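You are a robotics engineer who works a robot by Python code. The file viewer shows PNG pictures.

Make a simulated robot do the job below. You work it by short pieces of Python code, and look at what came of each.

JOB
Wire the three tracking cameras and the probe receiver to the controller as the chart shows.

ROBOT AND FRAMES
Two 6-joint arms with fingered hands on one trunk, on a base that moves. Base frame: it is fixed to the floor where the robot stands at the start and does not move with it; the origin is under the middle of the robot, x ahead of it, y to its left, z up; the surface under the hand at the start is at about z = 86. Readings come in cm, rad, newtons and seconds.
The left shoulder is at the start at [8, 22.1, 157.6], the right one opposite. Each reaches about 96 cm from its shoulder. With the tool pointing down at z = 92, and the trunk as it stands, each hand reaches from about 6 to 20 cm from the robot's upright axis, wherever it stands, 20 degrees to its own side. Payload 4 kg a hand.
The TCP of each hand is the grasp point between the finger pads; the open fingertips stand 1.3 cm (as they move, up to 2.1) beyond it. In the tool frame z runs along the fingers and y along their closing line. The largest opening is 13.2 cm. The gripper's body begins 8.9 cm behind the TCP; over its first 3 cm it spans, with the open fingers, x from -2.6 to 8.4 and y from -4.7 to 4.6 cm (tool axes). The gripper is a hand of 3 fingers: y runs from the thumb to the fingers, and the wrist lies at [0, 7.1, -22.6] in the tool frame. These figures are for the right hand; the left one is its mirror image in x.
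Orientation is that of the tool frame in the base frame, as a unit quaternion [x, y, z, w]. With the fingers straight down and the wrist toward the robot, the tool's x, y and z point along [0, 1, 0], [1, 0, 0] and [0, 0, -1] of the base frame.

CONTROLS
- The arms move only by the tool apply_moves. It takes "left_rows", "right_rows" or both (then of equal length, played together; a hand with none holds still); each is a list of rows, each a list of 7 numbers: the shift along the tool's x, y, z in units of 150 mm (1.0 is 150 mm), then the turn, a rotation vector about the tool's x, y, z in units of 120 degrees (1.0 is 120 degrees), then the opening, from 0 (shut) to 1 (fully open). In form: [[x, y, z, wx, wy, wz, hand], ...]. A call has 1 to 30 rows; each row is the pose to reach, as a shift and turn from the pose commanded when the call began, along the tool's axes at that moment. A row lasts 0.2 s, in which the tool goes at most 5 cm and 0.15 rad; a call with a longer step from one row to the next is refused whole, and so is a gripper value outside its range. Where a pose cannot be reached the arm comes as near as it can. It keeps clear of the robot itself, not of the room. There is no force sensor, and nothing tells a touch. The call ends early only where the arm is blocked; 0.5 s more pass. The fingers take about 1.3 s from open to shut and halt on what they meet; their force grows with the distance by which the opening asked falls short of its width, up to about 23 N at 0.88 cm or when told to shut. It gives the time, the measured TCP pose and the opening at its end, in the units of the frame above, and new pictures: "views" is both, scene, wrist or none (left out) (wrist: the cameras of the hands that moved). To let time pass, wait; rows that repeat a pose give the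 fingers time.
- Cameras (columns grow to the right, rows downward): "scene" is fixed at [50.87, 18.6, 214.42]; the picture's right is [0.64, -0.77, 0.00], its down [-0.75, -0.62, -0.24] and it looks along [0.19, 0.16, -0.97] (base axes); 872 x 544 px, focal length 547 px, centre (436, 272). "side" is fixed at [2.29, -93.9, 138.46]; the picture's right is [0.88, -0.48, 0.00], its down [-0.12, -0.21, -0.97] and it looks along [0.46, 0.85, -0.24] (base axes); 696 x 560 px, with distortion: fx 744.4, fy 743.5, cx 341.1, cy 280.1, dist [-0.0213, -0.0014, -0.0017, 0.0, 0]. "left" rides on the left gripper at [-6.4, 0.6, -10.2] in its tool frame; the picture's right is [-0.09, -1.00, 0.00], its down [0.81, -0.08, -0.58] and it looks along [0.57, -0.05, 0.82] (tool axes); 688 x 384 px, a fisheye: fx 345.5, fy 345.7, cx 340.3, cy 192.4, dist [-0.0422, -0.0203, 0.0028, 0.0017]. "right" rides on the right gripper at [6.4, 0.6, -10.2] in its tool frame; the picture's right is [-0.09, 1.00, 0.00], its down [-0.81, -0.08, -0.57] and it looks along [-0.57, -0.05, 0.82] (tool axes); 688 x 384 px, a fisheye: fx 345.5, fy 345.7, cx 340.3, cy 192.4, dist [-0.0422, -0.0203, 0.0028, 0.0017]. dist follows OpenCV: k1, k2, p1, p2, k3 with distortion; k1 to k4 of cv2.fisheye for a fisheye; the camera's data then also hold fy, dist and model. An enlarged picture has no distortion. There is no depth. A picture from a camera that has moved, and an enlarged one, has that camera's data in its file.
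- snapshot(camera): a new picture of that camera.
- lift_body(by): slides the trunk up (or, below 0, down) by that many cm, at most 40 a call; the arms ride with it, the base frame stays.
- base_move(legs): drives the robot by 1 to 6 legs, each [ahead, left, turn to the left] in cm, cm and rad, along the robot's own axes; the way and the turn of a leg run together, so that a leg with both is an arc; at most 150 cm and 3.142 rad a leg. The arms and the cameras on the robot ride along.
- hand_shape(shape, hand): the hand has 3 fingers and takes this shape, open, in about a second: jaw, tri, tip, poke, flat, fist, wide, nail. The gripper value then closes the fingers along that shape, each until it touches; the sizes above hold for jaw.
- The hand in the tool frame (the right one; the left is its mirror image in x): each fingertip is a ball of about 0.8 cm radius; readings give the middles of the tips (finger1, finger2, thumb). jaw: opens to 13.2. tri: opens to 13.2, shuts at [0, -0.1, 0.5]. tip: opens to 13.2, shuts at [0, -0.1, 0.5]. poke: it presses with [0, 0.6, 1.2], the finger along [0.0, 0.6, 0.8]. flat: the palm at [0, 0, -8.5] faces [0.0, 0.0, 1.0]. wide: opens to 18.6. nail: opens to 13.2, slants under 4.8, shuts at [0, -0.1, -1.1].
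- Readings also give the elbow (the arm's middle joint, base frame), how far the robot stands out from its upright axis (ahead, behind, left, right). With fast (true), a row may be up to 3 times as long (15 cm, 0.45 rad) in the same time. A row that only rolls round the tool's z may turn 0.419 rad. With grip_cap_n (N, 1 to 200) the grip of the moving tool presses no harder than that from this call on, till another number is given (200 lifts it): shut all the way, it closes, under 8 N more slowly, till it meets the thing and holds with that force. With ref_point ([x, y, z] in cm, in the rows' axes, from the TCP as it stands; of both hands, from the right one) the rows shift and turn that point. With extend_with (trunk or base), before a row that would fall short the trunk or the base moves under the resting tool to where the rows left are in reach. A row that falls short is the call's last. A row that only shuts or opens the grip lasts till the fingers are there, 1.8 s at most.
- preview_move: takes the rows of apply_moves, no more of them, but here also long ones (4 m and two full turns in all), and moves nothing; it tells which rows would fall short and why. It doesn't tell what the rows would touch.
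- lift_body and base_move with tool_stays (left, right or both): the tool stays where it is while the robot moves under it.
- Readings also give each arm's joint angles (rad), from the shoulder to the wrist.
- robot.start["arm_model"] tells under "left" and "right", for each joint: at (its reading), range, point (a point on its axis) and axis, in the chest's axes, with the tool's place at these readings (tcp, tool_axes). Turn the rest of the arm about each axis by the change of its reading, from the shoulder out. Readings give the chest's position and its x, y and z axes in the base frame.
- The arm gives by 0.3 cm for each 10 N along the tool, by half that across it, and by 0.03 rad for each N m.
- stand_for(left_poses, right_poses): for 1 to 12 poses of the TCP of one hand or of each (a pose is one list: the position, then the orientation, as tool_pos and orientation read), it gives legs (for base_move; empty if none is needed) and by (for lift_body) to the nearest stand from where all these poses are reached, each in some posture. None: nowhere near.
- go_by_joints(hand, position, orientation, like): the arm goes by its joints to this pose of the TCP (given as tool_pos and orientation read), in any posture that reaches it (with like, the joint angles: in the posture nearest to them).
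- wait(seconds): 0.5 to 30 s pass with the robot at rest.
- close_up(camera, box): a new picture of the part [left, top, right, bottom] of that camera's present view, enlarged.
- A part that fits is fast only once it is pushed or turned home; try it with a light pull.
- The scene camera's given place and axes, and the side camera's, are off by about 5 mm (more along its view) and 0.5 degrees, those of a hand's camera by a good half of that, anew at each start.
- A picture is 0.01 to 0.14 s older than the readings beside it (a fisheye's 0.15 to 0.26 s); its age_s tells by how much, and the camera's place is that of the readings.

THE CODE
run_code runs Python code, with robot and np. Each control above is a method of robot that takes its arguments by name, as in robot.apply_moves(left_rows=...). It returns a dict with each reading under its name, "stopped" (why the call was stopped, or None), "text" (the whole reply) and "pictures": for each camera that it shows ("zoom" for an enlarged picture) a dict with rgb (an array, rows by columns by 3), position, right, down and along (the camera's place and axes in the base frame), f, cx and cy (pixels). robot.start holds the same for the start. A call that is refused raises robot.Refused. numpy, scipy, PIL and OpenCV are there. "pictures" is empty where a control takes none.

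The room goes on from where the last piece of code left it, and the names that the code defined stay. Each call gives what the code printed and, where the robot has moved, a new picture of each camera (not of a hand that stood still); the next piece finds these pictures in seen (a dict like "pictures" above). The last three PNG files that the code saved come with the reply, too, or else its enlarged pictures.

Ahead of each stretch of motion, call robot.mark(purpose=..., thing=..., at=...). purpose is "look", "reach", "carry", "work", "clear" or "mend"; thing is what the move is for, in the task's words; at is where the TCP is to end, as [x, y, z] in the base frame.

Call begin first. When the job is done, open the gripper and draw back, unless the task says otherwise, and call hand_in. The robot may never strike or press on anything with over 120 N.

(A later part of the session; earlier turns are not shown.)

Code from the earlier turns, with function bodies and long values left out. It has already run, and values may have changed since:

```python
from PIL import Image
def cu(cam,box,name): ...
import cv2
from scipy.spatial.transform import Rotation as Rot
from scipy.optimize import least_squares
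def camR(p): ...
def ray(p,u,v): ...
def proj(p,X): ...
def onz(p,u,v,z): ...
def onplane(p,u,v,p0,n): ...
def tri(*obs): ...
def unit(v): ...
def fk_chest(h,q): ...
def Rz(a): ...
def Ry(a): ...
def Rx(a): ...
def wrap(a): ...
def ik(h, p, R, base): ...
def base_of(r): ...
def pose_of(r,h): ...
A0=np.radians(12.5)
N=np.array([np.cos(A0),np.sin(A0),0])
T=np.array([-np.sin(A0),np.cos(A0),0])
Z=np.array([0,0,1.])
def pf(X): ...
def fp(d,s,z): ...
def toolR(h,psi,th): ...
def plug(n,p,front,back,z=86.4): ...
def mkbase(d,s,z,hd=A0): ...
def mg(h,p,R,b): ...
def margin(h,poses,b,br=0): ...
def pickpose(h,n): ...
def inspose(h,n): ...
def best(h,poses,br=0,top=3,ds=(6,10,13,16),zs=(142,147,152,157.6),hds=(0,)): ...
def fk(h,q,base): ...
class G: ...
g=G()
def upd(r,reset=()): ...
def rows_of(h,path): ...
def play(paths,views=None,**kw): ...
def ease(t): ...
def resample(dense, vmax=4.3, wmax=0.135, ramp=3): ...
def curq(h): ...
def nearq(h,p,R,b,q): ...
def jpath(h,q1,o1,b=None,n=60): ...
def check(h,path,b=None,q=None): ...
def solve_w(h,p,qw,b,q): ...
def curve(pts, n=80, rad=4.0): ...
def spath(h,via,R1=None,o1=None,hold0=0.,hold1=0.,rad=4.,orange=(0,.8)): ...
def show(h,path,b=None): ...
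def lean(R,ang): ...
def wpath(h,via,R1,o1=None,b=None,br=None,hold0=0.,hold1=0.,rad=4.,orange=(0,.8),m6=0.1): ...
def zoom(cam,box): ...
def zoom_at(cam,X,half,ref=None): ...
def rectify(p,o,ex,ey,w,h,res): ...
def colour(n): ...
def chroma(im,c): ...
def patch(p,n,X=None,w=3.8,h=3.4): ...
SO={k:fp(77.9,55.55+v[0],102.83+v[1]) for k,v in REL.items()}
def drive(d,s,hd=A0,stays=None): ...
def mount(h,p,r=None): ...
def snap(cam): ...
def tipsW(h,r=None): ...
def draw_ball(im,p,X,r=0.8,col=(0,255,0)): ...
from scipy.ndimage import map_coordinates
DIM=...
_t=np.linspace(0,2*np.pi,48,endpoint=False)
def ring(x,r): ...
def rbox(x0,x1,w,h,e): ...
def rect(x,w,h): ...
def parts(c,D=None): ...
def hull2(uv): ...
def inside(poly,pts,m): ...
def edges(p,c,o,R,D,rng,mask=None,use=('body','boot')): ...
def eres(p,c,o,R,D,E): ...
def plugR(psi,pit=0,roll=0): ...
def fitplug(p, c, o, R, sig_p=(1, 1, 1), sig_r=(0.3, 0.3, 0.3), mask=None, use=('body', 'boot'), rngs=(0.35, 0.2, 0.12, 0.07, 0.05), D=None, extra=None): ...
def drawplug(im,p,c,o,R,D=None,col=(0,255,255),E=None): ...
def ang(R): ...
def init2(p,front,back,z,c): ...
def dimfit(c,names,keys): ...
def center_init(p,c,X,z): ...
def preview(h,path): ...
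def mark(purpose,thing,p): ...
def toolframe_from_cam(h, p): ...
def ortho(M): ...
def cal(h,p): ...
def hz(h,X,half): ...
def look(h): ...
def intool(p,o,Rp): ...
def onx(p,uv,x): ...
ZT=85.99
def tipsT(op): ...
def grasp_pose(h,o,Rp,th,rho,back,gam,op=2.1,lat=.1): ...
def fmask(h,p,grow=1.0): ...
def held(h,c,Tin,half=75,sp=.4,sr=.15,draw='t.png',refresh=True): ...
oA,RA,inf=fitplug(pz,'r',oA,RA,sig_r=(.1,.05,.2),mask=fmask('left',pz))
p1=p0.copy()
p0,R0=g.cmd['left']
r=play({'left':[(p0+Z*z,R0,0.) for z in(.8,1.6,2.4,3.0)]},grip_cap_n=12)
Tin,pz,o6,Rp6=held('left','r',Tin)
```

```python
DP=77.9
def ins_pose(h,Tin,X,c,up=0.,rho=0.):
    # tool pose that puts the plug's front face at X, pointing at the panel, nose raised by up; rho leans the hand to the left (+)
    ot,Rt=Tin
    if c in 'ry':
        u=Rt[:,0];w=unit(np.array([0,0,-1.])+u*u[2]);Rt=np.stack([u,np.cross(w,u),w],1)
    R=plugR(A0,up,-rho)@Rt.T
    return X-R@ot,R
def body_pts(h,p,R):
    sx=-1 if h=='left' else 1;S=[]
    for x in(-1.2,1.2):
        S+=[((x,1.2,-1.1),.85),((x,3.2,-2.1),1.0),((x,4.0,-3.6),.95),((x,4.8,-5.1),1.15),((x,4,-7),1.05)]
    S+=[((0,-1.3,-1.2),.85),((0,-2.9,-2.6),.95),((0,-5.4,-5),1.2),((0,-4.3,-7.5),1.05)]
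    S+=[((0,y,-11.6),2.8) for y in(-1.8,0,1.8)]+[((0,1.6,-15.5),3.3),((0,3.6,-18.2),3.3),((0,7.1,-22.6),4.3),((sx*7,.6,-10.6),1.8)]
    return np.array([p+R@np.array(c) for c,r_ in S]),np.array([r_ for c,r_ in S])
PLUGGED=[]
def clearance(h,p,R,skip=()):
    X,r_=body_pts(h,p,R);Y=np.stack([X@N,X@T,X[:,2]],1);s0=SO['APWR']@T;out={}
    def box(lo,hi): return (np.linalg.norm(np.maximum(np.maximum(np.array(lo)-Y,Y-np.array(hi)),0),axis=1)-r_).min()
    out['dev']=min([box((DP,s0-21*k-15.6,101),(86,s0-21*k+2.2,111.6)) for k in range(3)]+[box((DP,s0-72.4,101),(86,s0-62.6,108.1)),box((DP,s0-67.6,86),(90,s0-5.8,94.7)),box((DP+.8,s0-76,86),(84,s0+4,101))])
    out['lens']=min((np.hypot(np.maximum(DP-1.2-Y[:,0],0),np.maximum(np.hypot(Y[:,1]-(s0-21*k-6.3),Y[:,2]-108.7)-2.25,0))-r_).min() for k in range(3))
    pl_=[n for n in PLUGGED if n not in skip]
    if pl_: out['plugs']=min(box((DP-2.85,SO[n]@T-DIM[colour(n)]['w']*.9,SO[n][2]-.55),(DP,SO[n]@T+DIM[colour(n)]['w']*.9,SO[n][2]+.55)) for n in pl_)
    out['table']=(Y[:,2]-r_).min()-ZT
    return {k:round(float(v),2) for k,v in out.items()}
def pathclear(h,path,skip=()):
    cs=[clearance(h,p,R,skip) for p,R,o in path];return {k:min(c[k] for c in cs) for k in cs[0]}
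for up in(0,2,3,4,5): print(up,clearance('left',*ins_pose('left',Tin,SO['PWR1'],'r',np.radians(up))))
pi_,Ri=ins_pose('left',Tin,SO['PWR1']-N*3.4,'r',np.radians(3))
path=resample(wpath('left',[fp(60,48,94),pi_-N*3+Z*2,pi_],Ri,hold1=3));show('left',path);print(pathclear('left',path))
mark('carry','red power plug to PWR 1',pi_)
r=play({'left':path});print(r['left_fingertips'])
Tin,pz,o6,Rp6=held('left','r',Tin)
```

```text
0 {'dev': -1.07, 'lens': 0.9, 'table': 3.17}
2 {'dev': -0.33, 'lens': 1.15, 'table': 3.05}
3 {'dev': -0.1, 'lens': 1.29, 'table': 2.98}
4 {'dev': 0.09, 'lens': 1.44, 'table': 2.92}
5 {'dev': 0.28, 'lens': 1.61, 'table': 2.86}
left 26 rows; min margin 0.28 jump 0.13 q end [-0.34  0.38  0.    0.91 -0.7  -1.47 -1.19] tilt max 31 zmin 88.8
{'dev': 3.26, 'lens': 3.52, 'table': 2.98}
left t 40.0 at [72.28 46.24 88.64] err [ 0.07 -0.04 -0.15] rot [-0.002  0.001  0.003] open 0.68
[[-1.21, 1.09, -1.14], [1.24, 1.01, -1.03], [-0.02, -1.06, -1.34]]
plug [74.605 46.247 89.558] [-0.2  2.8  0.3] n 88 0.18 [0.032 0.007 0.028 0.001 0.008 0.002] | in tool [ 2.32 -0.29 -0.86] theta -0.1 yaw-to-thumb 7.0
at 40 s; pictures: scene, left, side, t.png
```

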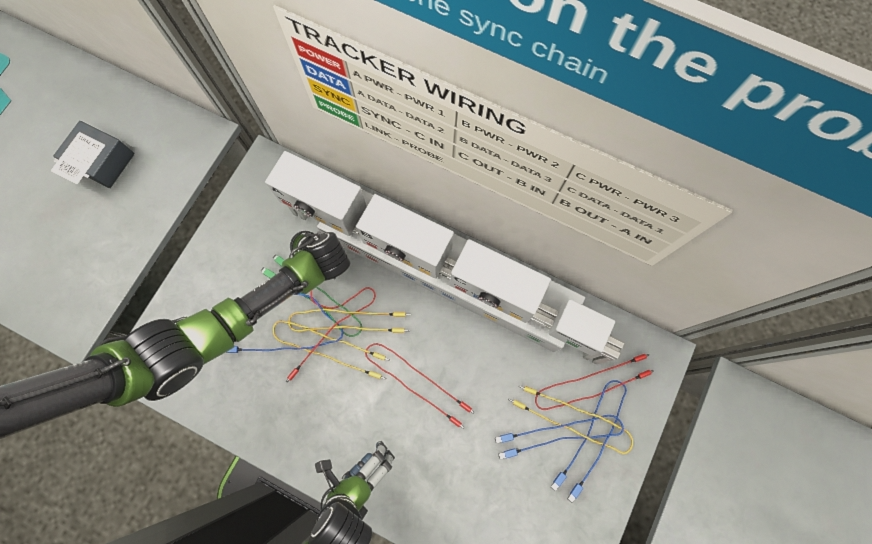

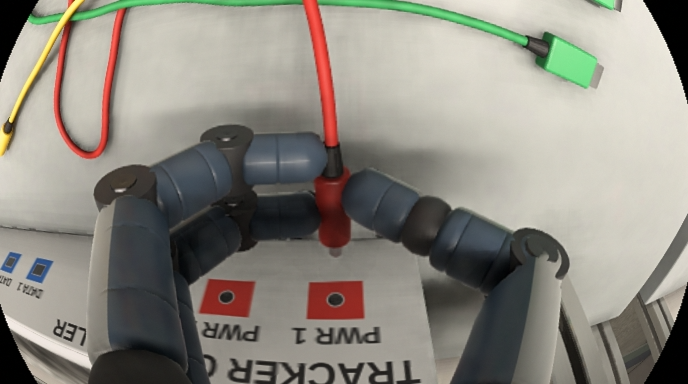

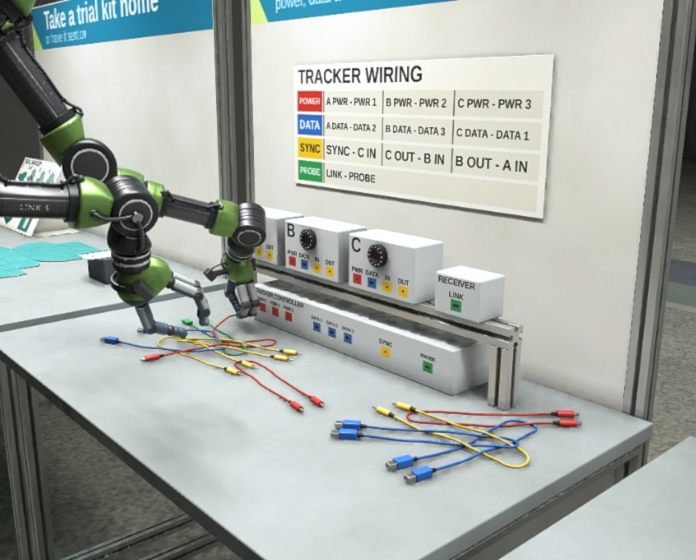

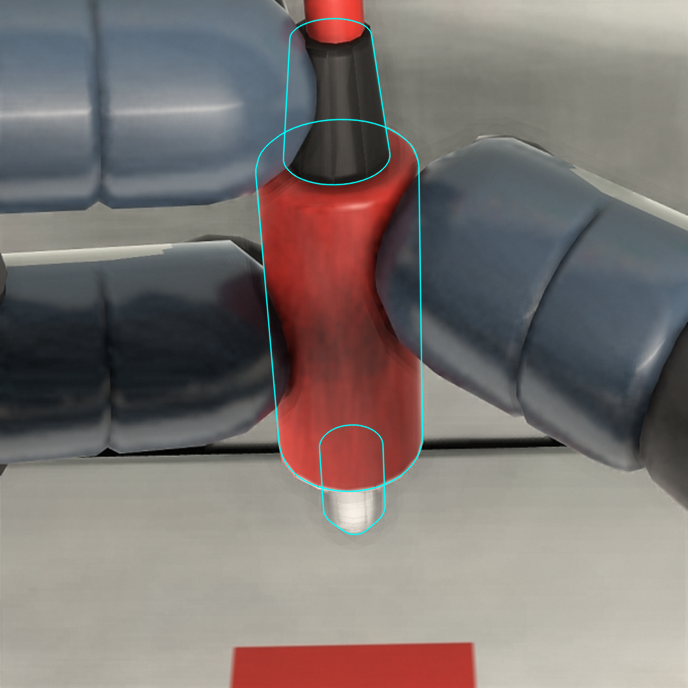

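```python
def vis(p,X,m=12):
    uv=proj(p,X);H,W=p['rgb'].shape[:2];c=(X-p['position'])@camR(p)
    return m<uv[0]<W-m and m<uv[1]<H-m and np.arctan2(np.hypot(c[0],c[1]),c[2])<1.02
def fullmask(h,p):
    t,R=p['_tool'];m=fmask(h,p,1.05).astype(np.uint8);tips=np.array(g.r[h+'_fingertips']);k=(tips[0,1]+tips[1,1])/2-1.2;k2=tips[2,1]+1.3
    ch=[[(x,3.2+k,-2.1),(x,4.7+k*.7,-5.1),(x,3.1,-8.6)] for x in(-1.2,1.2)]+[[(0,-2.9+k2,-2.6),(0,-5.4+k2*.7,-5),(0,-3.6,-8.6)]]
    for c in ch:
        for a,b in zip(c[:-1],c[1:]):
            for s in np.linspace(0,1,10):
                W=t+R@(np.array(a)*(1-s)+np.array(b)*s);d=W-p['position']
                if d@p['along']<1: continue
                ring_=W+1.2*(np.cos(_t)[:,None]*unit(np.cross(d,R[:,0]))+np.sin(_t)[:,None]*unit(np.cross(d,np.cross(d,R[:,0]))))
                if ((ring_-p['position'])@p['along']).min()<.3: continue
                cv2.fillConvexPoly(m,np.clip(proj(p,ring_),-3000,3000).astype(np.int32),1)
    return m>0
def plugmask(p,c,o,Rp):
    m=np.zeros(p['rgb'].shape[:2],np.uint8)
    for k,v in parts(c).items():
        uv=proj(p,o+v@Rp.T);cv2.fillConvexPoly(m,np.clip(uv[hull2(uv)],-3000,3000).astype(np.int32),1)
    return cv2.dilate(m,np.ones((13,13),np.uint8))>0
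_e=np.linspace(-.85,.85,14)
PE=np.array([(1.2*x,s*1.0,0,s) for s in(-1,1) for x in _e]+[(s*1.2,1.0*x,s,0) for s in(-1,1) for x in _e])
def locate(h,target,off0=None,plug=None,draw='t2.png',nmax=5,sp=.5):
    full=g.last[h];off=np.zeros(3) if off0 is None else off0.copy()
    names=sorted([n for n in SO if vis(full,SO[n]+off) and(n==target or n not in PLUGGED)],key=lambda n:np.linalg.norm(SO[n]-SO[target]))[:nmax]
    Zs=[]
    for n in names:
        d=np.linalg.norm(SO[n]-full['position']);p=hz(h,SO[n]+off,max(40,min(75,2.0*345/d)))
        m=fullmask(h,p)
        if plug is not None: m|=plugmask(p,*plug)
        Zs.append((n,p,m,cv2.GaussianBlur(chroma(p['rgb'],colour(n)),(0,0),1.)))
    x=np.r_[off,0,0,0,0];X0=SO[target]
    def pts(n,x,sel=slice(None),grow=0):
        L=SO[n]-X0+(PE[sel,0]+(x[6]+grow)*PE[sel,2])[:,None]*T+(PE[sel,1]+(x[6]+grow)*PE[sel,3])[:,None]*Z
        return X0+x[:3]+L@Rot.from_rotvec(x[3:6]).as_matrix().T
    for rng in(.55,.3,.15,.08,.05):
        E=[]
        for n,p,m,ch in Zs:
            A=proj(p,pts(n,x));B=proj(p,pts(n,x,grow=.1));tn=proj(p,pts(n,x)+.05*(np.abs(PE[:,3])[:,None]*T+np.abs(PE[:,2])[:,None]*Z))-A
            nn=np.stack([tn[:,1],-tn[:,0]],1);nn/=np.linalg.norm(nn,axis=1)[:,None];sc=((B-A)*nn).sum(1);nn*=np.sign(sc)[:,None];sc=np.abs(sc)*10
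            ds=np.linspace(-1,1,61)[None,:]*np.maximum(4,rng*sc)[:,None];S=A[:,None,:]+ds[...,None]*nn[:,None,:]
            v=map_coordinates(ch,[S[...,1],S[...,0]],order=1,mode='nearest');gr=-np.gradient(v,axis=1)/(ds[:,1]-ds[:,0])[:,None]
            j=np.clip(gr.argmax(1),1,59);ar=np.arange(len(A));a,b,c_=gr[ar,j-1],gr[ar,j],gr[ar,j+1]
            o_=ds[ar,j]+(ds[:,1]-ds[:,0])*np.clip(.5*(a-c_)/np.minimum(a-2*b+c_,-1e-6),-1,1);Y=A+o_[:,None]*nn
            H_,W_=m.shape;ok=(b>4)&(Y[:,0]>3)&(Y[:,0]<W_-4)&(Y[:,1]>3)&(Y[:,1]<H_-4)
            ok&=~m[np.clip(Y[:,1].astype(int),0,H_-1),np.clip(Y[:,0].astype(int),0,W_-1)]
            if ok.sum()>5: E.append((n,p,ok,Y[ok],nn[ok]))
        res=lambda x:np.concatenate([((proj(p,pts(n,x,ok))-Y)*nn).sum(1)*(1 if n==target else .5) for n,p,ok,Y,nn in E])
        s=least_squares(lambda x:np.r_[res(x)/1.5,(x[:3]-off)/sp,x[3:6]/.004,x[6]/.01],x,loss='soft_l1',f_scale=.5,x_scale=[.1]*3+[.003]*3+[.01]);x=s.x
    sd=np.sqrt(np.diag(np.linalg.inv(s.jac.T@s.jac)))
    print('socket',target,pf(X0+x[:3]),'off',pf(x[:3]),'rot',pf(x[3:6]),'bias %.3f'%x[6],[(e[0],int(e[2].sum())) for e in E],'med %.2f'%np.median(np.abs(res(x))),sd[:3])
    if draw:
        n,p,m,ch=Zs[0];im=p['rgb'].copy()
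        for uv in proj(p,pts(n,x)): cv2.circle(im,tuple(int(round(a)) for a in uv),1,(0,255,255),-1)
        cv2.drawMarker(im,tuple(int(round(a)) for a in proj(p,X0+x[:3])),(0,255,0),cv2.MARKER_CROSS,16,1)
        Image.fromarray(im[::-1,::-1] if True else im).save(draw)
    return X0+x[:3]
Xs=locate('left','PWR1',plug=('r',o6,Rp6))
tip=o6+Rp6[:,0]*DIM['r']['pl'];print('tip',pf(tip),'socket-tip',pf(Xs-tip))
ps=zoom_at('side',SO['PWR1']+Z*10-N*3,62);im=ps['rgb'].copy();t_,R_=g.last['left']['_tool'];Yside,_,_=patch(ps,'PWR3');sh=Yside-SO['PWR3']
for X,r_ in zip(*body_pts('left',t_,R_)): draw_ball(im,ps,X+sh,r_)
Image.fromarray(im).save('t3.png')
ps=zoom_at('side',SO['PWR1']-N*2,16);Image.fromarray(ps['rgb']).save('t4.png')
```

```text
socket PWR1 [78.197 46.12  89.858] off [ 0.297 -0.18   0.048] rot [-0.     0.001 -0.001] bias 0.020 [('PWR1', 56), ('PWR2', 32), ('DATA1', 56)] med 0.17 [0.02  0.004 0.014]
tip [75.503 46.245 89.602] socket-tip [ 2.694 -0.125  0.256]
at 40 s; pictures: t2.png, t3.png, t4.png
```

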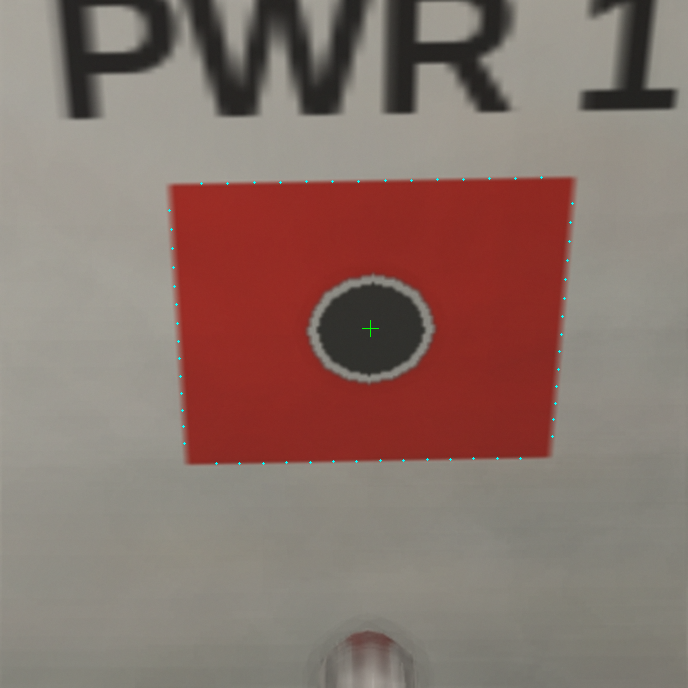

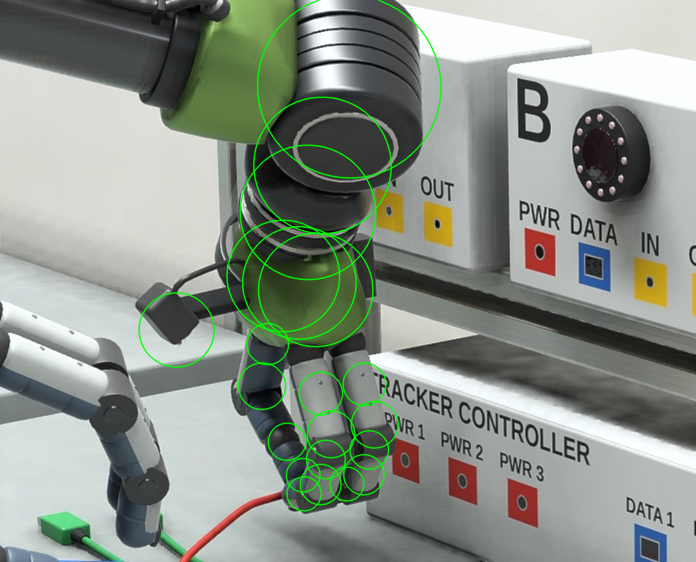

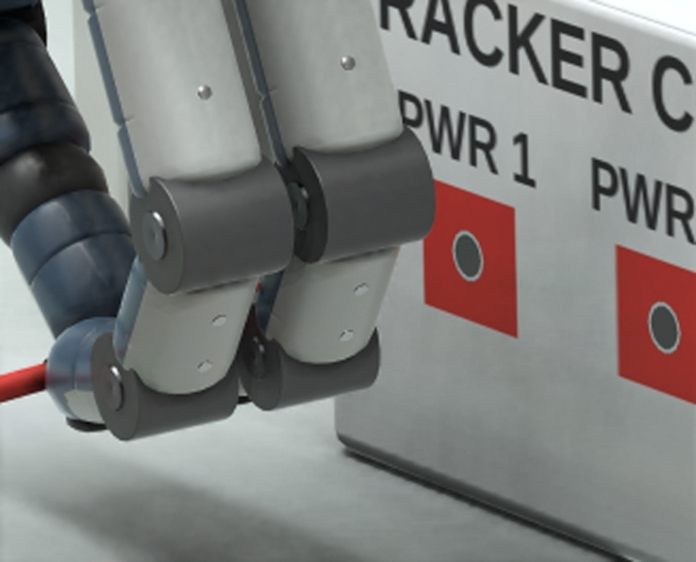

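```python
def to_cmd(h,p,R):
    # pose in the last picture's frame -> command frame
    t,Rt=g.last[h]['_tool'];p0,R0=g.cmd[h];dR=R@Rt.T
    return p0+(p-t),dR@R0
def tip_pose(h,Tin,c,Xs,depth,up,rho=0.):
    # pin tip on the socket's axis, depth cm inside (below 0: in front)
    u=plugR(A0,up)[:,0];return ins_pose(h,Tin,Xs+N*depth-u*DIM[c]['pl'],c,up,rho)
def line(h,p1,R1=None,o=None,v=1.,ramp=2):
    p0,R0=g.cmd[h]
    if np.linalg.norm(p1-p0)<1e-3: p1=p1+1e-3*Z
    return resample(spath(h,[p1],R1,o),vmax=v,wmax=.06,ramp=ramp)
def measure(h,c,n,Tin,off=None,draw='t.png'):
    Tn,pz,o,Rp=held(h,c,Tin,draw=None)
    Xs=locate(h,n,off0=off,plug=(c,o,Rp),draw=None);tip=o+Rp[:,0]*DIM[c]['pl']
    print('socket - tip (ahead,left,up)',pf(Xs-tip).round(3))
    if draw:
        pz=hz(h,o-Rp[:,0]*.6,80);im=drawplug(pz['rgb'].copy(),pz,c,o,Rp);cv2.drawMarker(im,tuple(int(round(a)) for a in proj(pz,Xs)),(0,255,0),cv2.MARKER_CROSS,14,1)
        Image.fromarray(cv2.resize(im[::-1,::-1] if h=='left' else im[::-1,::-1],None,fx=.8,fy=.8,interpolation=cv2.INTER_AREA)).save(draw)
    return Tn,Xs,o,Rp
p1,R1=to_cmd('left',*tip_pose('left',Tin,'r',Xs,-.35,np.radians(3.5)))
p0=g.cmd['left'][0];path=resample(spath('left',[p1-N*1.2,p1],R1,rad=.8,hold1=.8),vmax=1.,ramp=2)
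mark('carry','red power plug to PWR 1',p1)
r=play({'left':path})
Tin,Xs,o6,Rp6=measure('left','r','PWR1',Tin,Xs-SO['PWR1'])
```

```text
left t 41.4 at [74.72 46.01 89.  ] err [ 0.15 -0.14 -0.01] rot [0.    0.004 0.   ] open 0.68
plug [76.883 46.069 89.829] [-0.1  3.   0.5] n 88 0.29 [0.033 0.008 0.028 0.001 0.008 0.002] | in tool [ 2.32 -0.29 -0.84] theta 0.2 yaw-to-thumb 7.0
socket PWR1 [78.103 46.146 89.953] off [ 0.203 -0.154  0.143] rot [0.001 0.001 0.   ] bias 0.015 [('PWR1', 48), ('DATA1', 56)] med 0.12 [0.043 0.009 0.037]
socket - tip (ahead,left,up) [0.321 0.077 0.076]
at 41 s; pictures: scene, left, side, t.png
```

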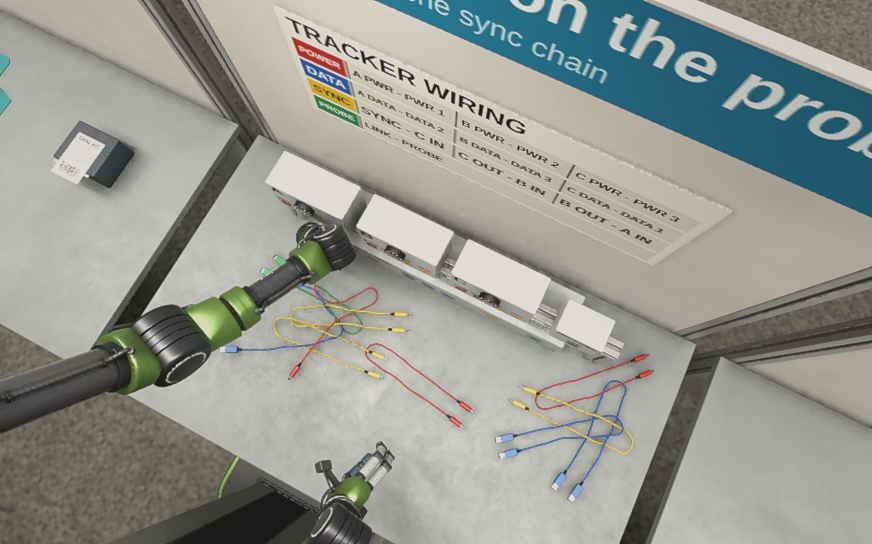

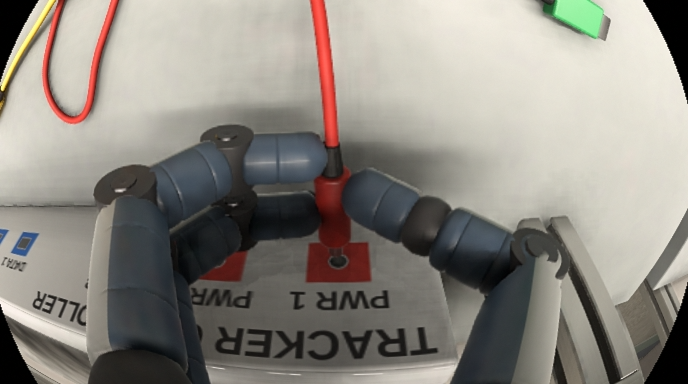

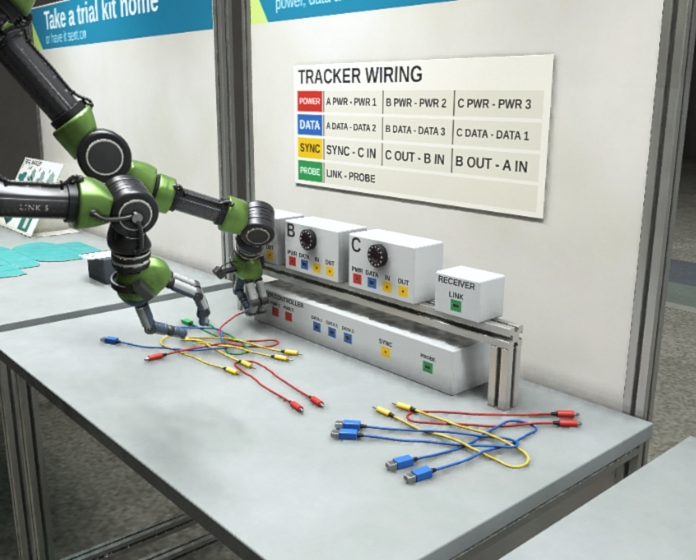

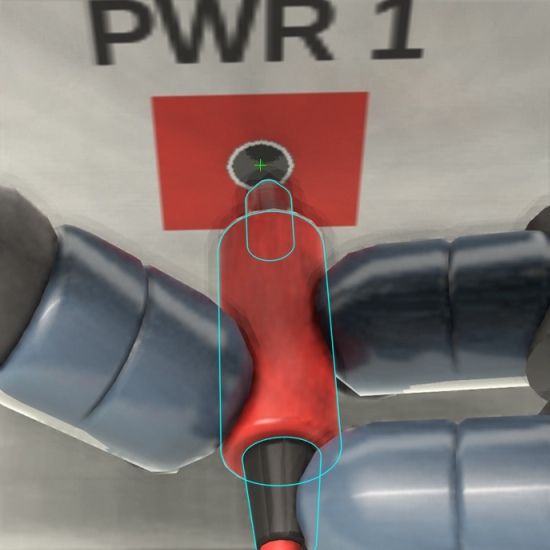

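```python
up=np.radians(3.5)
pa,Ra=to_cmd('left',*tip_pose('left',Tin,'r',Xs,-.2,up));pb,Rb=to_cmd('left',*tip_pose('left',Tin,'r',Xs,.45,up))
mark('work','press red power plug into PWR 1',pb)
r=play({'left':[(pa+(pb-pa)*t,Rb,0.) for t in(0,.2,.5,.8,1)]})
Tin,Xs,o6,Rp6=measure('left','r','PWR1',Tin,Xs-SO['PWR1'])
```

```text
left t 42.8 at [75.29 46.05 88.82] err [-0.05 -0.18 -0.24] rot [ 0.004  0.002 -0.003] open 0.68
plug [77.473 46.123 89.92 ] [-0.5  4.5  0.3] n 81 0.29 [0.034 0.008 0.028 0.001 0.009 0.003] | in tool [ 2.29 -0.27 -0.87] theta -0.7 yaw-to-thumb 6.6
socket PWR1 [78.163 46.108 90.012] off [ 0.263 -0.192  0.202] rot [ 0.    -0.     0.001] bias 0.014 [('PWR1', 42), ('DATA1', 56)] med 0.11 [0.044 0.008 0.039]
socket - tip (ahead,left,up) [-0.207 -0.006  0.021]
at 43 s; pictures: scene, left, side, t.png
```

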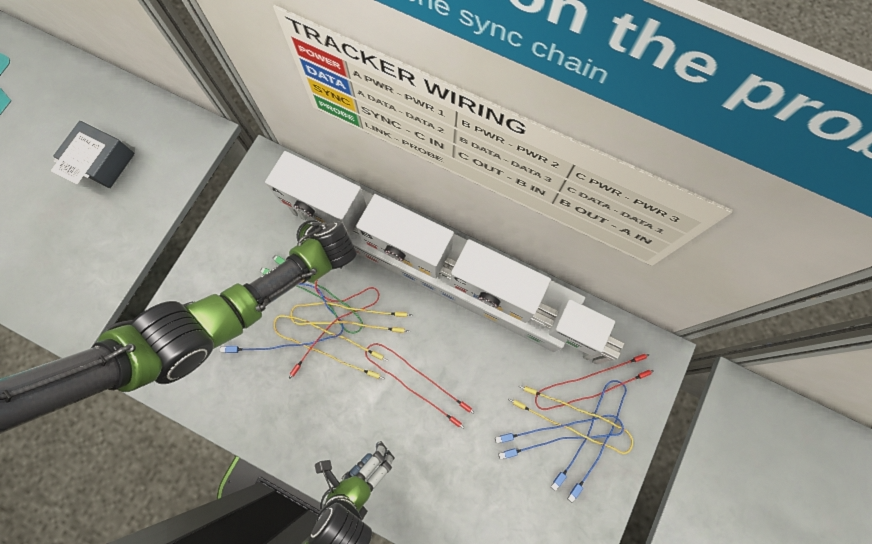

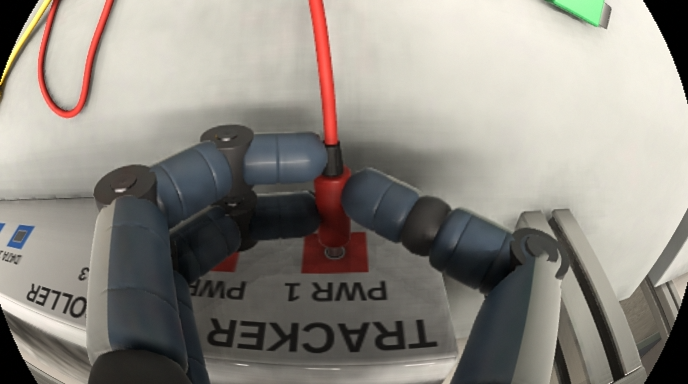

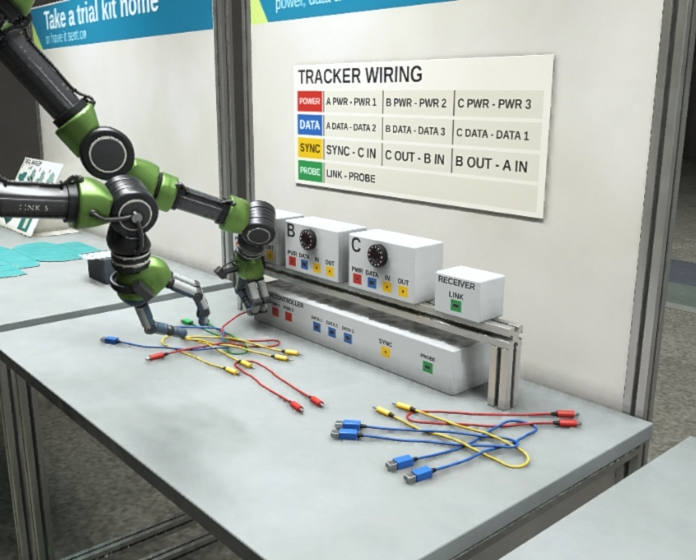

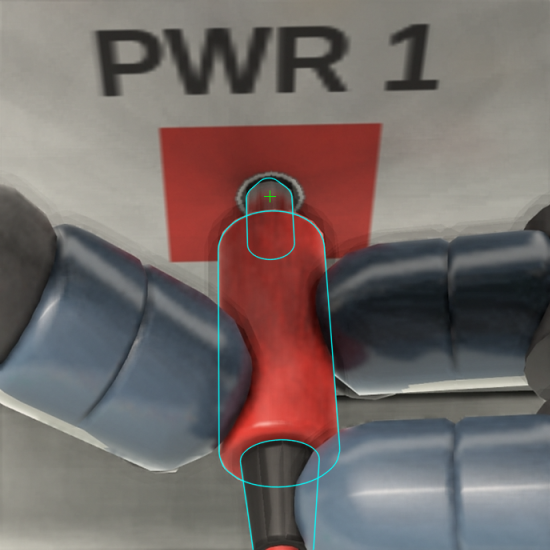

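```python
p0,R0=g.cmd['left'];pb=p0+N*0.6
mark('work','press red power plug into PWR 1',pb)
r=play({'left':[(p0+(pb-p0)*t,R0,0.) for t in(.25,.5,.75,1)]});print(r['left_fingertips'])
Tin,Xs,o6,Rp6=measure('left','r','PWR1',Tin,Xs-SO['PWR1'])
```

```text
left t 43.8 at [75.48 46.06 88.73] err [-0.47 -0.17 -0.33] rot [ 0.002  0.004 -0.005] open 0.69
[[-1.21, 1.09, -1.14], [1.19, 1.05, -1.1], [0.06, -1.1, -1.4]]
plug [77.644 46.085 89.957] [-0.6  7.3  0.5] n 85 0.33 [0.032 0.007 0.027 0.001 0.009 0.002] | in tool [ 2.21 -0.26 -1.  ] theta -3.7 yaw-to-thumb 6.6
socket PWR1 [78.132 46.072 90.059] off [ 0.232 -0.228  0.249] rot [ 0.002  0.001 -0.   ] bias 0.016 [('PWR1', 39), ('DATA1', 56)] med 0.14 [0.044 0.008 0.04 ]
socket - tip (ahead,left,up) [-0.405 -0.003 -0.011]
at 44 s; pictures: scene, side, t.png
```

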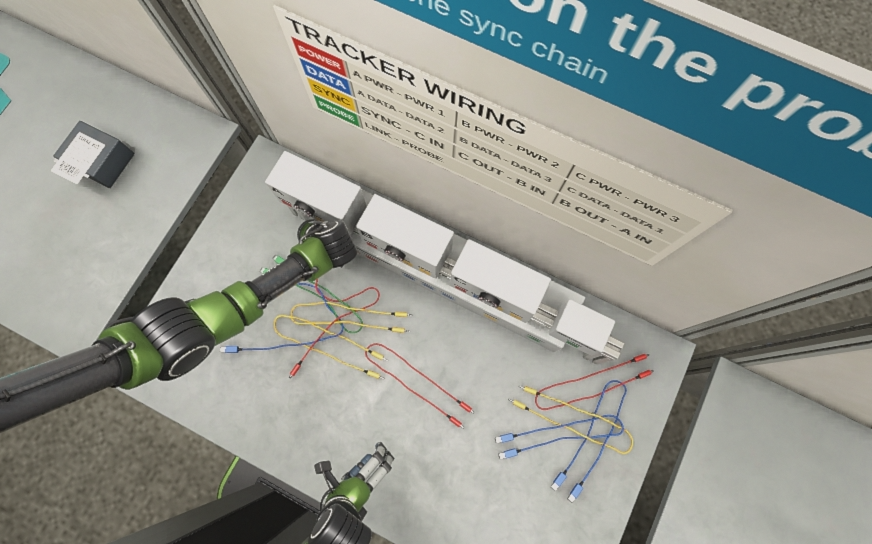

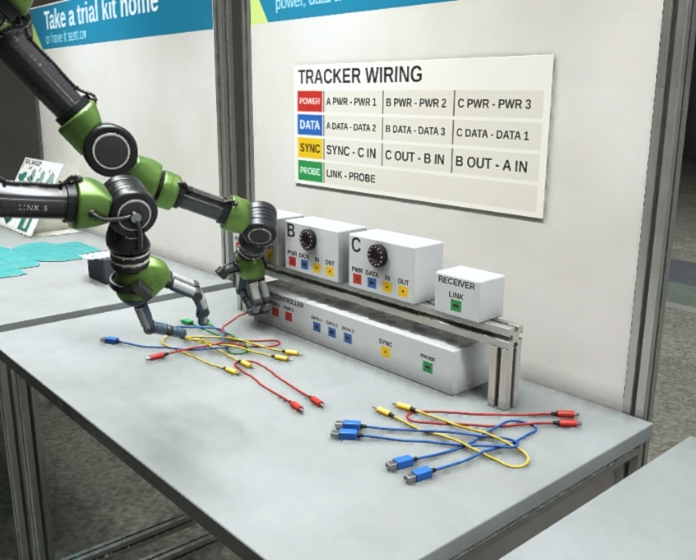

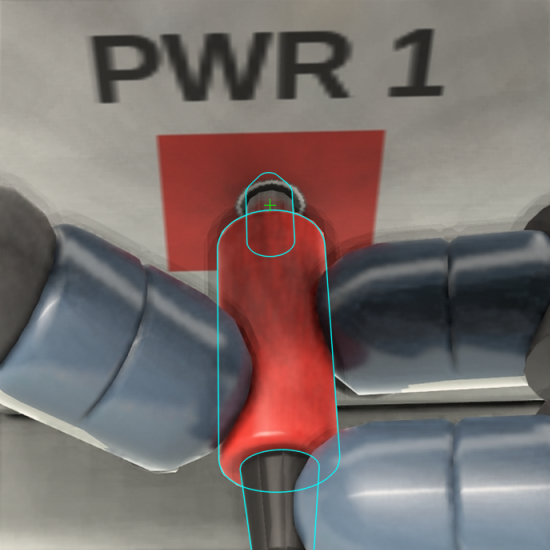

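```python
p0,R0=g.cmd['left'];pb=p0+Z*0.35
r=play({'left':[(p0+(pb-p0)*t,R0,0.) for t in(.33,.67,1)]});print(r['left_fingertips'])
Tin,Xs,o6,Rp6=measure('left','r','PWR1',Tin,Xs-SO['PWR1'])
print(clearance('left',g.last['left']['_tool'][0]-(Xs-SO['PWR1']),g.last['left']['_tool'][1]))
Image.fromarray(zoom_at('scene',SO['PWR1']+Z*14-N*2,35)['rgb']).save('t2.png')
```

```text
left t 44.8 at [75.55 46.17 88.99] err [-0.39 -0.05 -0.42] rot [ 0.001  0.007 -0.007] open 0.68
[[-1.21, 1.09, -1.14], [1.19, 1.14, -0.99], [0.06, -1.1, -1.4]]
plug [77.69  46.136 89.971] [-0.9  6.   0.5] n 82 0.25 [0.035 0.007 0.029 0.001 0.01  0.002] | in tool [ 2.12 -0.22 -0.88] theta -2.4 yaw-to-thumb 6.2
socket PWR1 [78.144 46.119 90.048] off [ 0.244 -0.181  0.238] rot [ 0.001 -0.     0.002] bias 0.016 [('PWR1', 34), ('DATA1', 56)] med 0.11 [0.046 0.008 0.043]
socket - tip (ahead,left,up) [-0.441 -0.004 -0.017]
{'dev': 0.31, 'lens': 1.52, 'table': 2.9}
at 45 s; pictures: scene, side, t.png, t2.png
```

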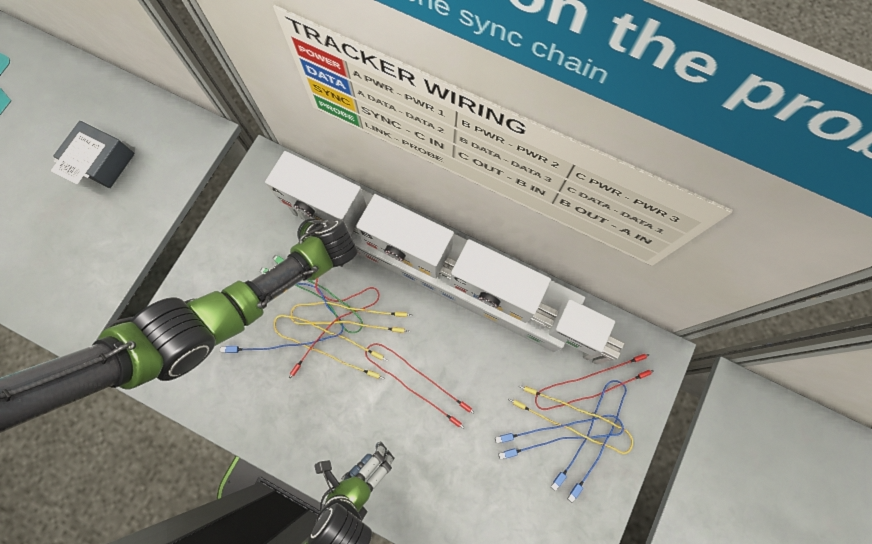

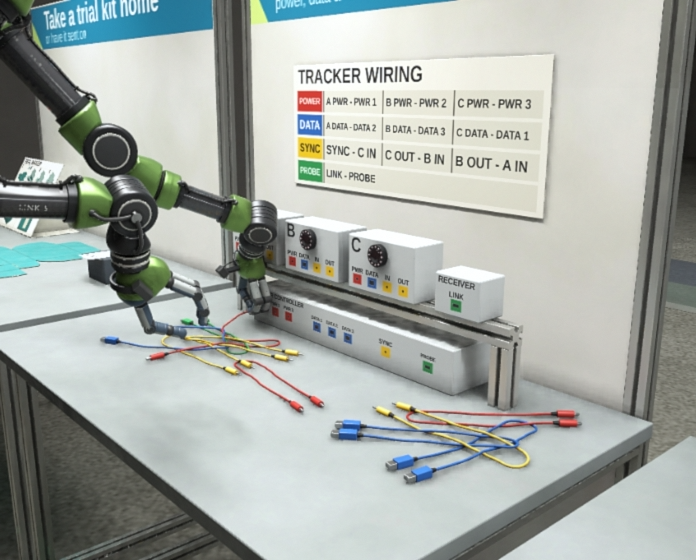

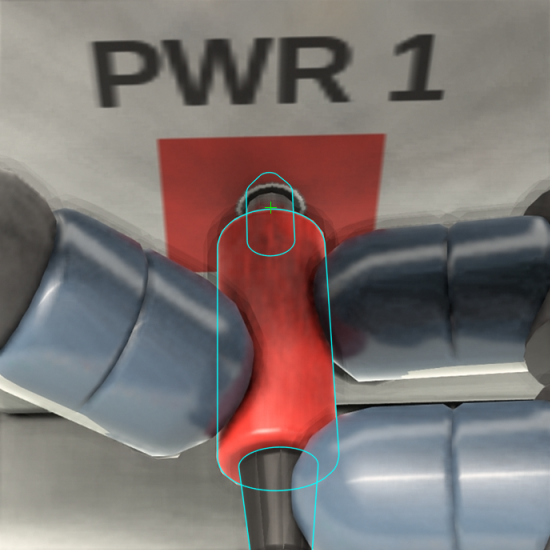

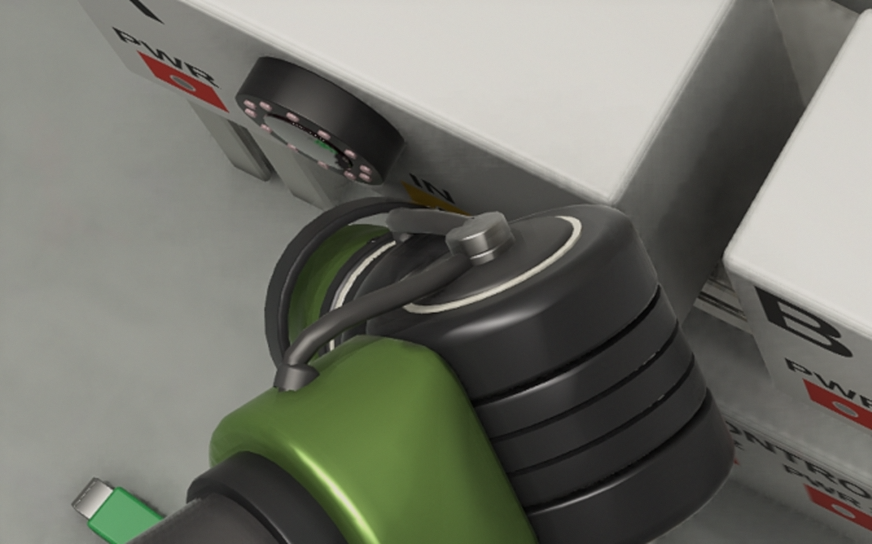

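```python
def rel(h,Xs,n):
    t,R=g.last[h]['_tool'];p0,R0=g.cmd[h]
    return pf(t-Xs+SO[n]-p0).round(2)
print('lag',rel('left',Xs,'PWR1'),curq('left'))
p0,R0=g.cmd['left'];pb=p0+N*0.45+Z*0.25
r=play({'left':[(p0+(pb-p0)*t,R0,0.) for t in(.1,.4,.7,1)]},grip_cap_n=20);print(r['left_fingertips'])
Tin,Xs,o6,Rp6=measure('left','r','PWR1',Tin,Xs-SO['PWR1']);print('lag',rel('left',Xs,'PWR1'),curq('left'))
```

```text
lag [-0.57  0.14 -0.68] [-0.332  0.55   0.     0.641 -0.717 -1.374 -1.119]
left t 46.2 at [75.92 46.1  89.17] err [-0.48 -0.12 -0.49] rot [ 0.003  0.008 -0.005] open 0.53
[[-1.21, 1.09, -1.14], [1.19, 1.08, -0.95], [0.04, -1.03, -1.3]]
plug [77.976 46.205 89.951] [-0.   1.9  0.4] n 81 0.25 [0.035 0.008 0.03  0.001 0.009 0.002] | in tool [ 2.14 -0.25 -0.68] theta 1.5 yaw-to-thumb 7.2
socket PWR1 [78.046 46.203 89.973] off [ 0.146 -0.097  0.163] rot [0.002 0.    0.   ] bias 0.015 [('PWR1', 26), ('DATA1', 56)] med 0.09 [0.045 0.008 0.046]
socket - tip (ahead,left,up) [-0.829 -0.002 -0.008]
lag [-0.67  0.1  -0.68] [-0.33   0.569  0.     0.614 -0.719 -1.367 -1.117]
at 46 s; pictures: scene, left, side, t.png
```

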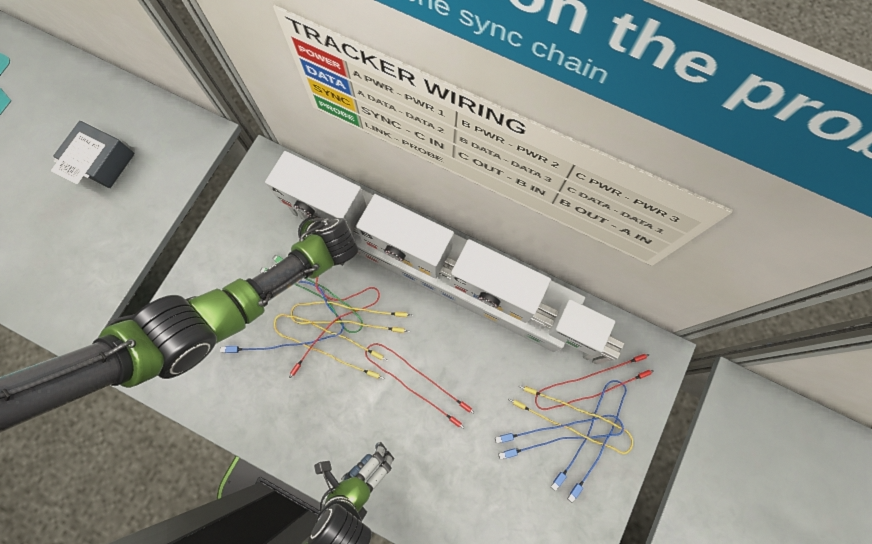

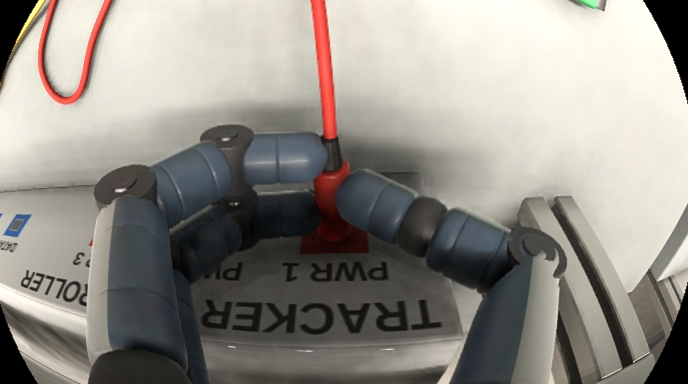

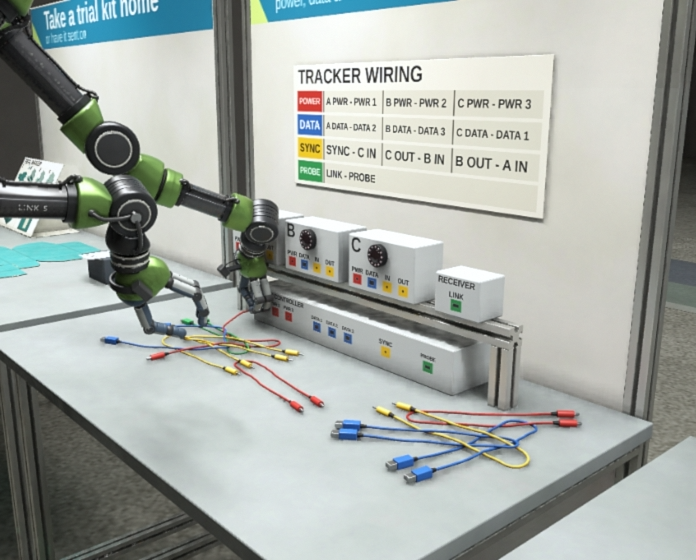

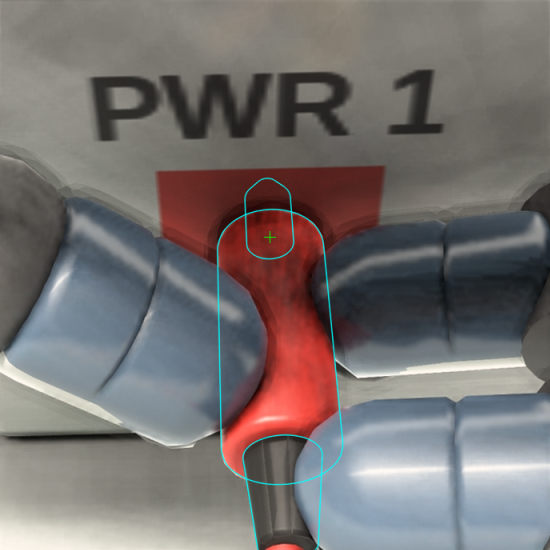

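```python
p0,R0=g.cmd['left'];pb=p0+N*0.3+Z*0.12
r=play({'left':[(p0+(pb-p0)*t,R0,0.) for t in(.4,.8,1)]});print(r['left_fingertips'])
Tin,Xs,o6,Rp6=measure('left','r','PWR1',Tin,Xs-SO['PWR1']);print('lag',rel('left',Xs,'PWR1'),curq('left'))
```

```text
left t 47.4 at [75.86 46.2  89.23] err [-0.84 -0.03 -0.55] rot [ 0.006  0.014 -0.003] open 0.53
[[-1.21, 1.09, -1.14], [1.17, 1.13, -1.03], [0.03, -1.12, -1.28]]
plug [78.068 46.031 89.982] [-1.5  4.2  0.6] n 87 0.27 [0.034 0.007 0.029 0.001 0.009 0.002] | in tool [ 2.27 -0.23 -0.62] theta -1.1 yaw-to-thumb 5.7
socket PWR1 [78.131 46.021 90.041] off [ 0.231 -0.279  0.231] rot [ 0.002 -0.     0.001] bias 0.018 [('PWR1', 28), ('DATA1', 56)] med 0.11 [0.046 0.008 0.046]
socket - tip (ahead,left,up) [-0.835  0.014 -0.007]
lag [-1.1   0.14 -0.77] [-0.328  0.579  0.     0.592 -0.719 -1.363 -1.117]
at 47 s; pictures: scene, side, t.png
```

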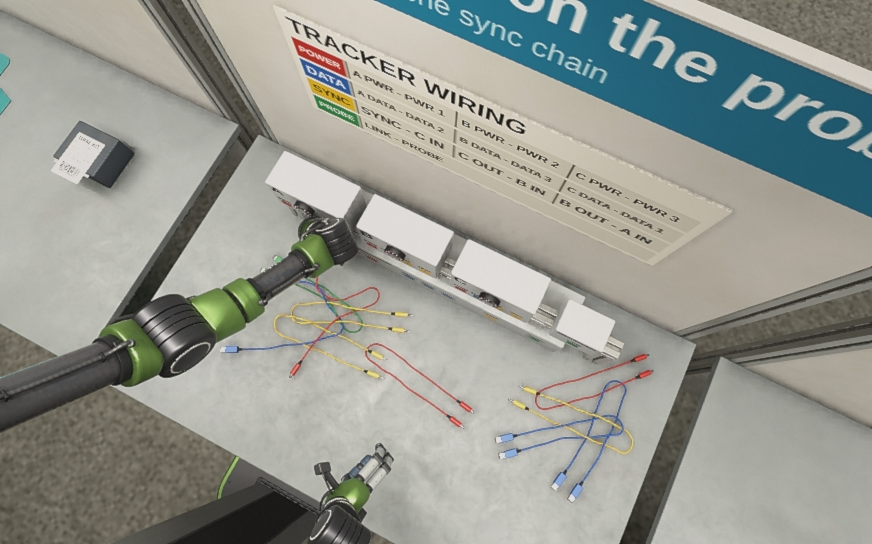

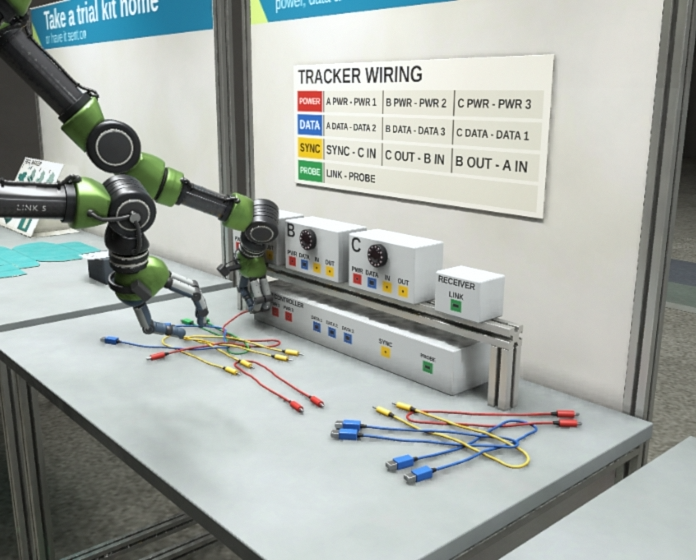

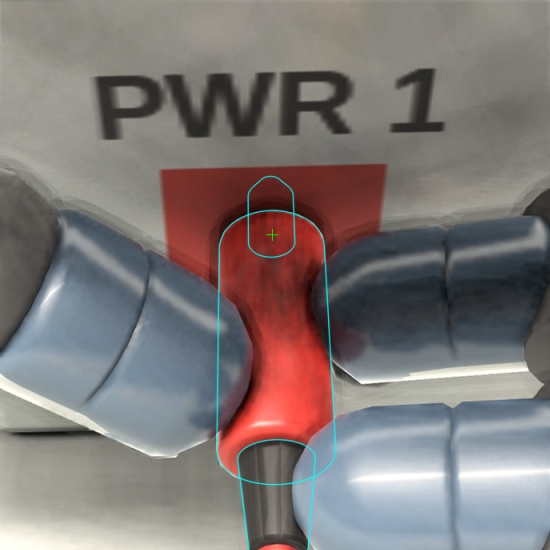

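```python
def turn_about(p,R,X,w):
    Q=Rot.from_rotvec(w).as_matrix();return X+Q@(p-X),Q@R
p0,R0=g.cmd['left'];Xp=p0+R0@np.array([0.3,0,-.8])
pb,Rb=turn_about(p0,R0,Xp,-T*np.radians(2));pb=pb-N*0.2-Z*0.15
r=play({'left':line('left',pb,Rb,v=.15)});print(r['left_fingertips'])
Tin,Xs,o6,Rp6=measure('left','r','PWR1',Tin,Xs-SO['PWR1']);print('lag',rel('left',Xs,'PWR1'),curq('left'))
```

```text
left t 48.5 at [76.14 46.05 89.32] err [-0.38 -0.17 -0.3 ] rot [ 0.005  0.007 -0.001] open 0.5
[[-1.21, 1.09, -1.14], [1.2, 1.07, -1.02], [0.02, -1.06, -1.32]]
plug [78.206 46.115 89.911] [0.8 2.7 0.4] n 80 0.27 [0.037 0.008 0.031 0.001 0.009 0.003] | in tool [ 2.14 -0.28 -0.37] theta 2.9 yaw-to-thumb 7.7
socket PWR1 [78.104 46.122 89.956] off [ 0.204 -0.178  0.146] rot [ 0.003 -0.001  0.003] bias 0.017 [('PWR1', 18), ('DATA1', 56)] med 0.10 [0.058 0.012 0.056]
socket - tip (ahead,left,up) [-1.001 -0.005  0.003]
lag [-0.64  0.05 -0.43] [-0.335  0.534  0.     0.675 -0.73  -1.37  -1.103]
at 49 s; pictures: scene, left, side, t.png
```

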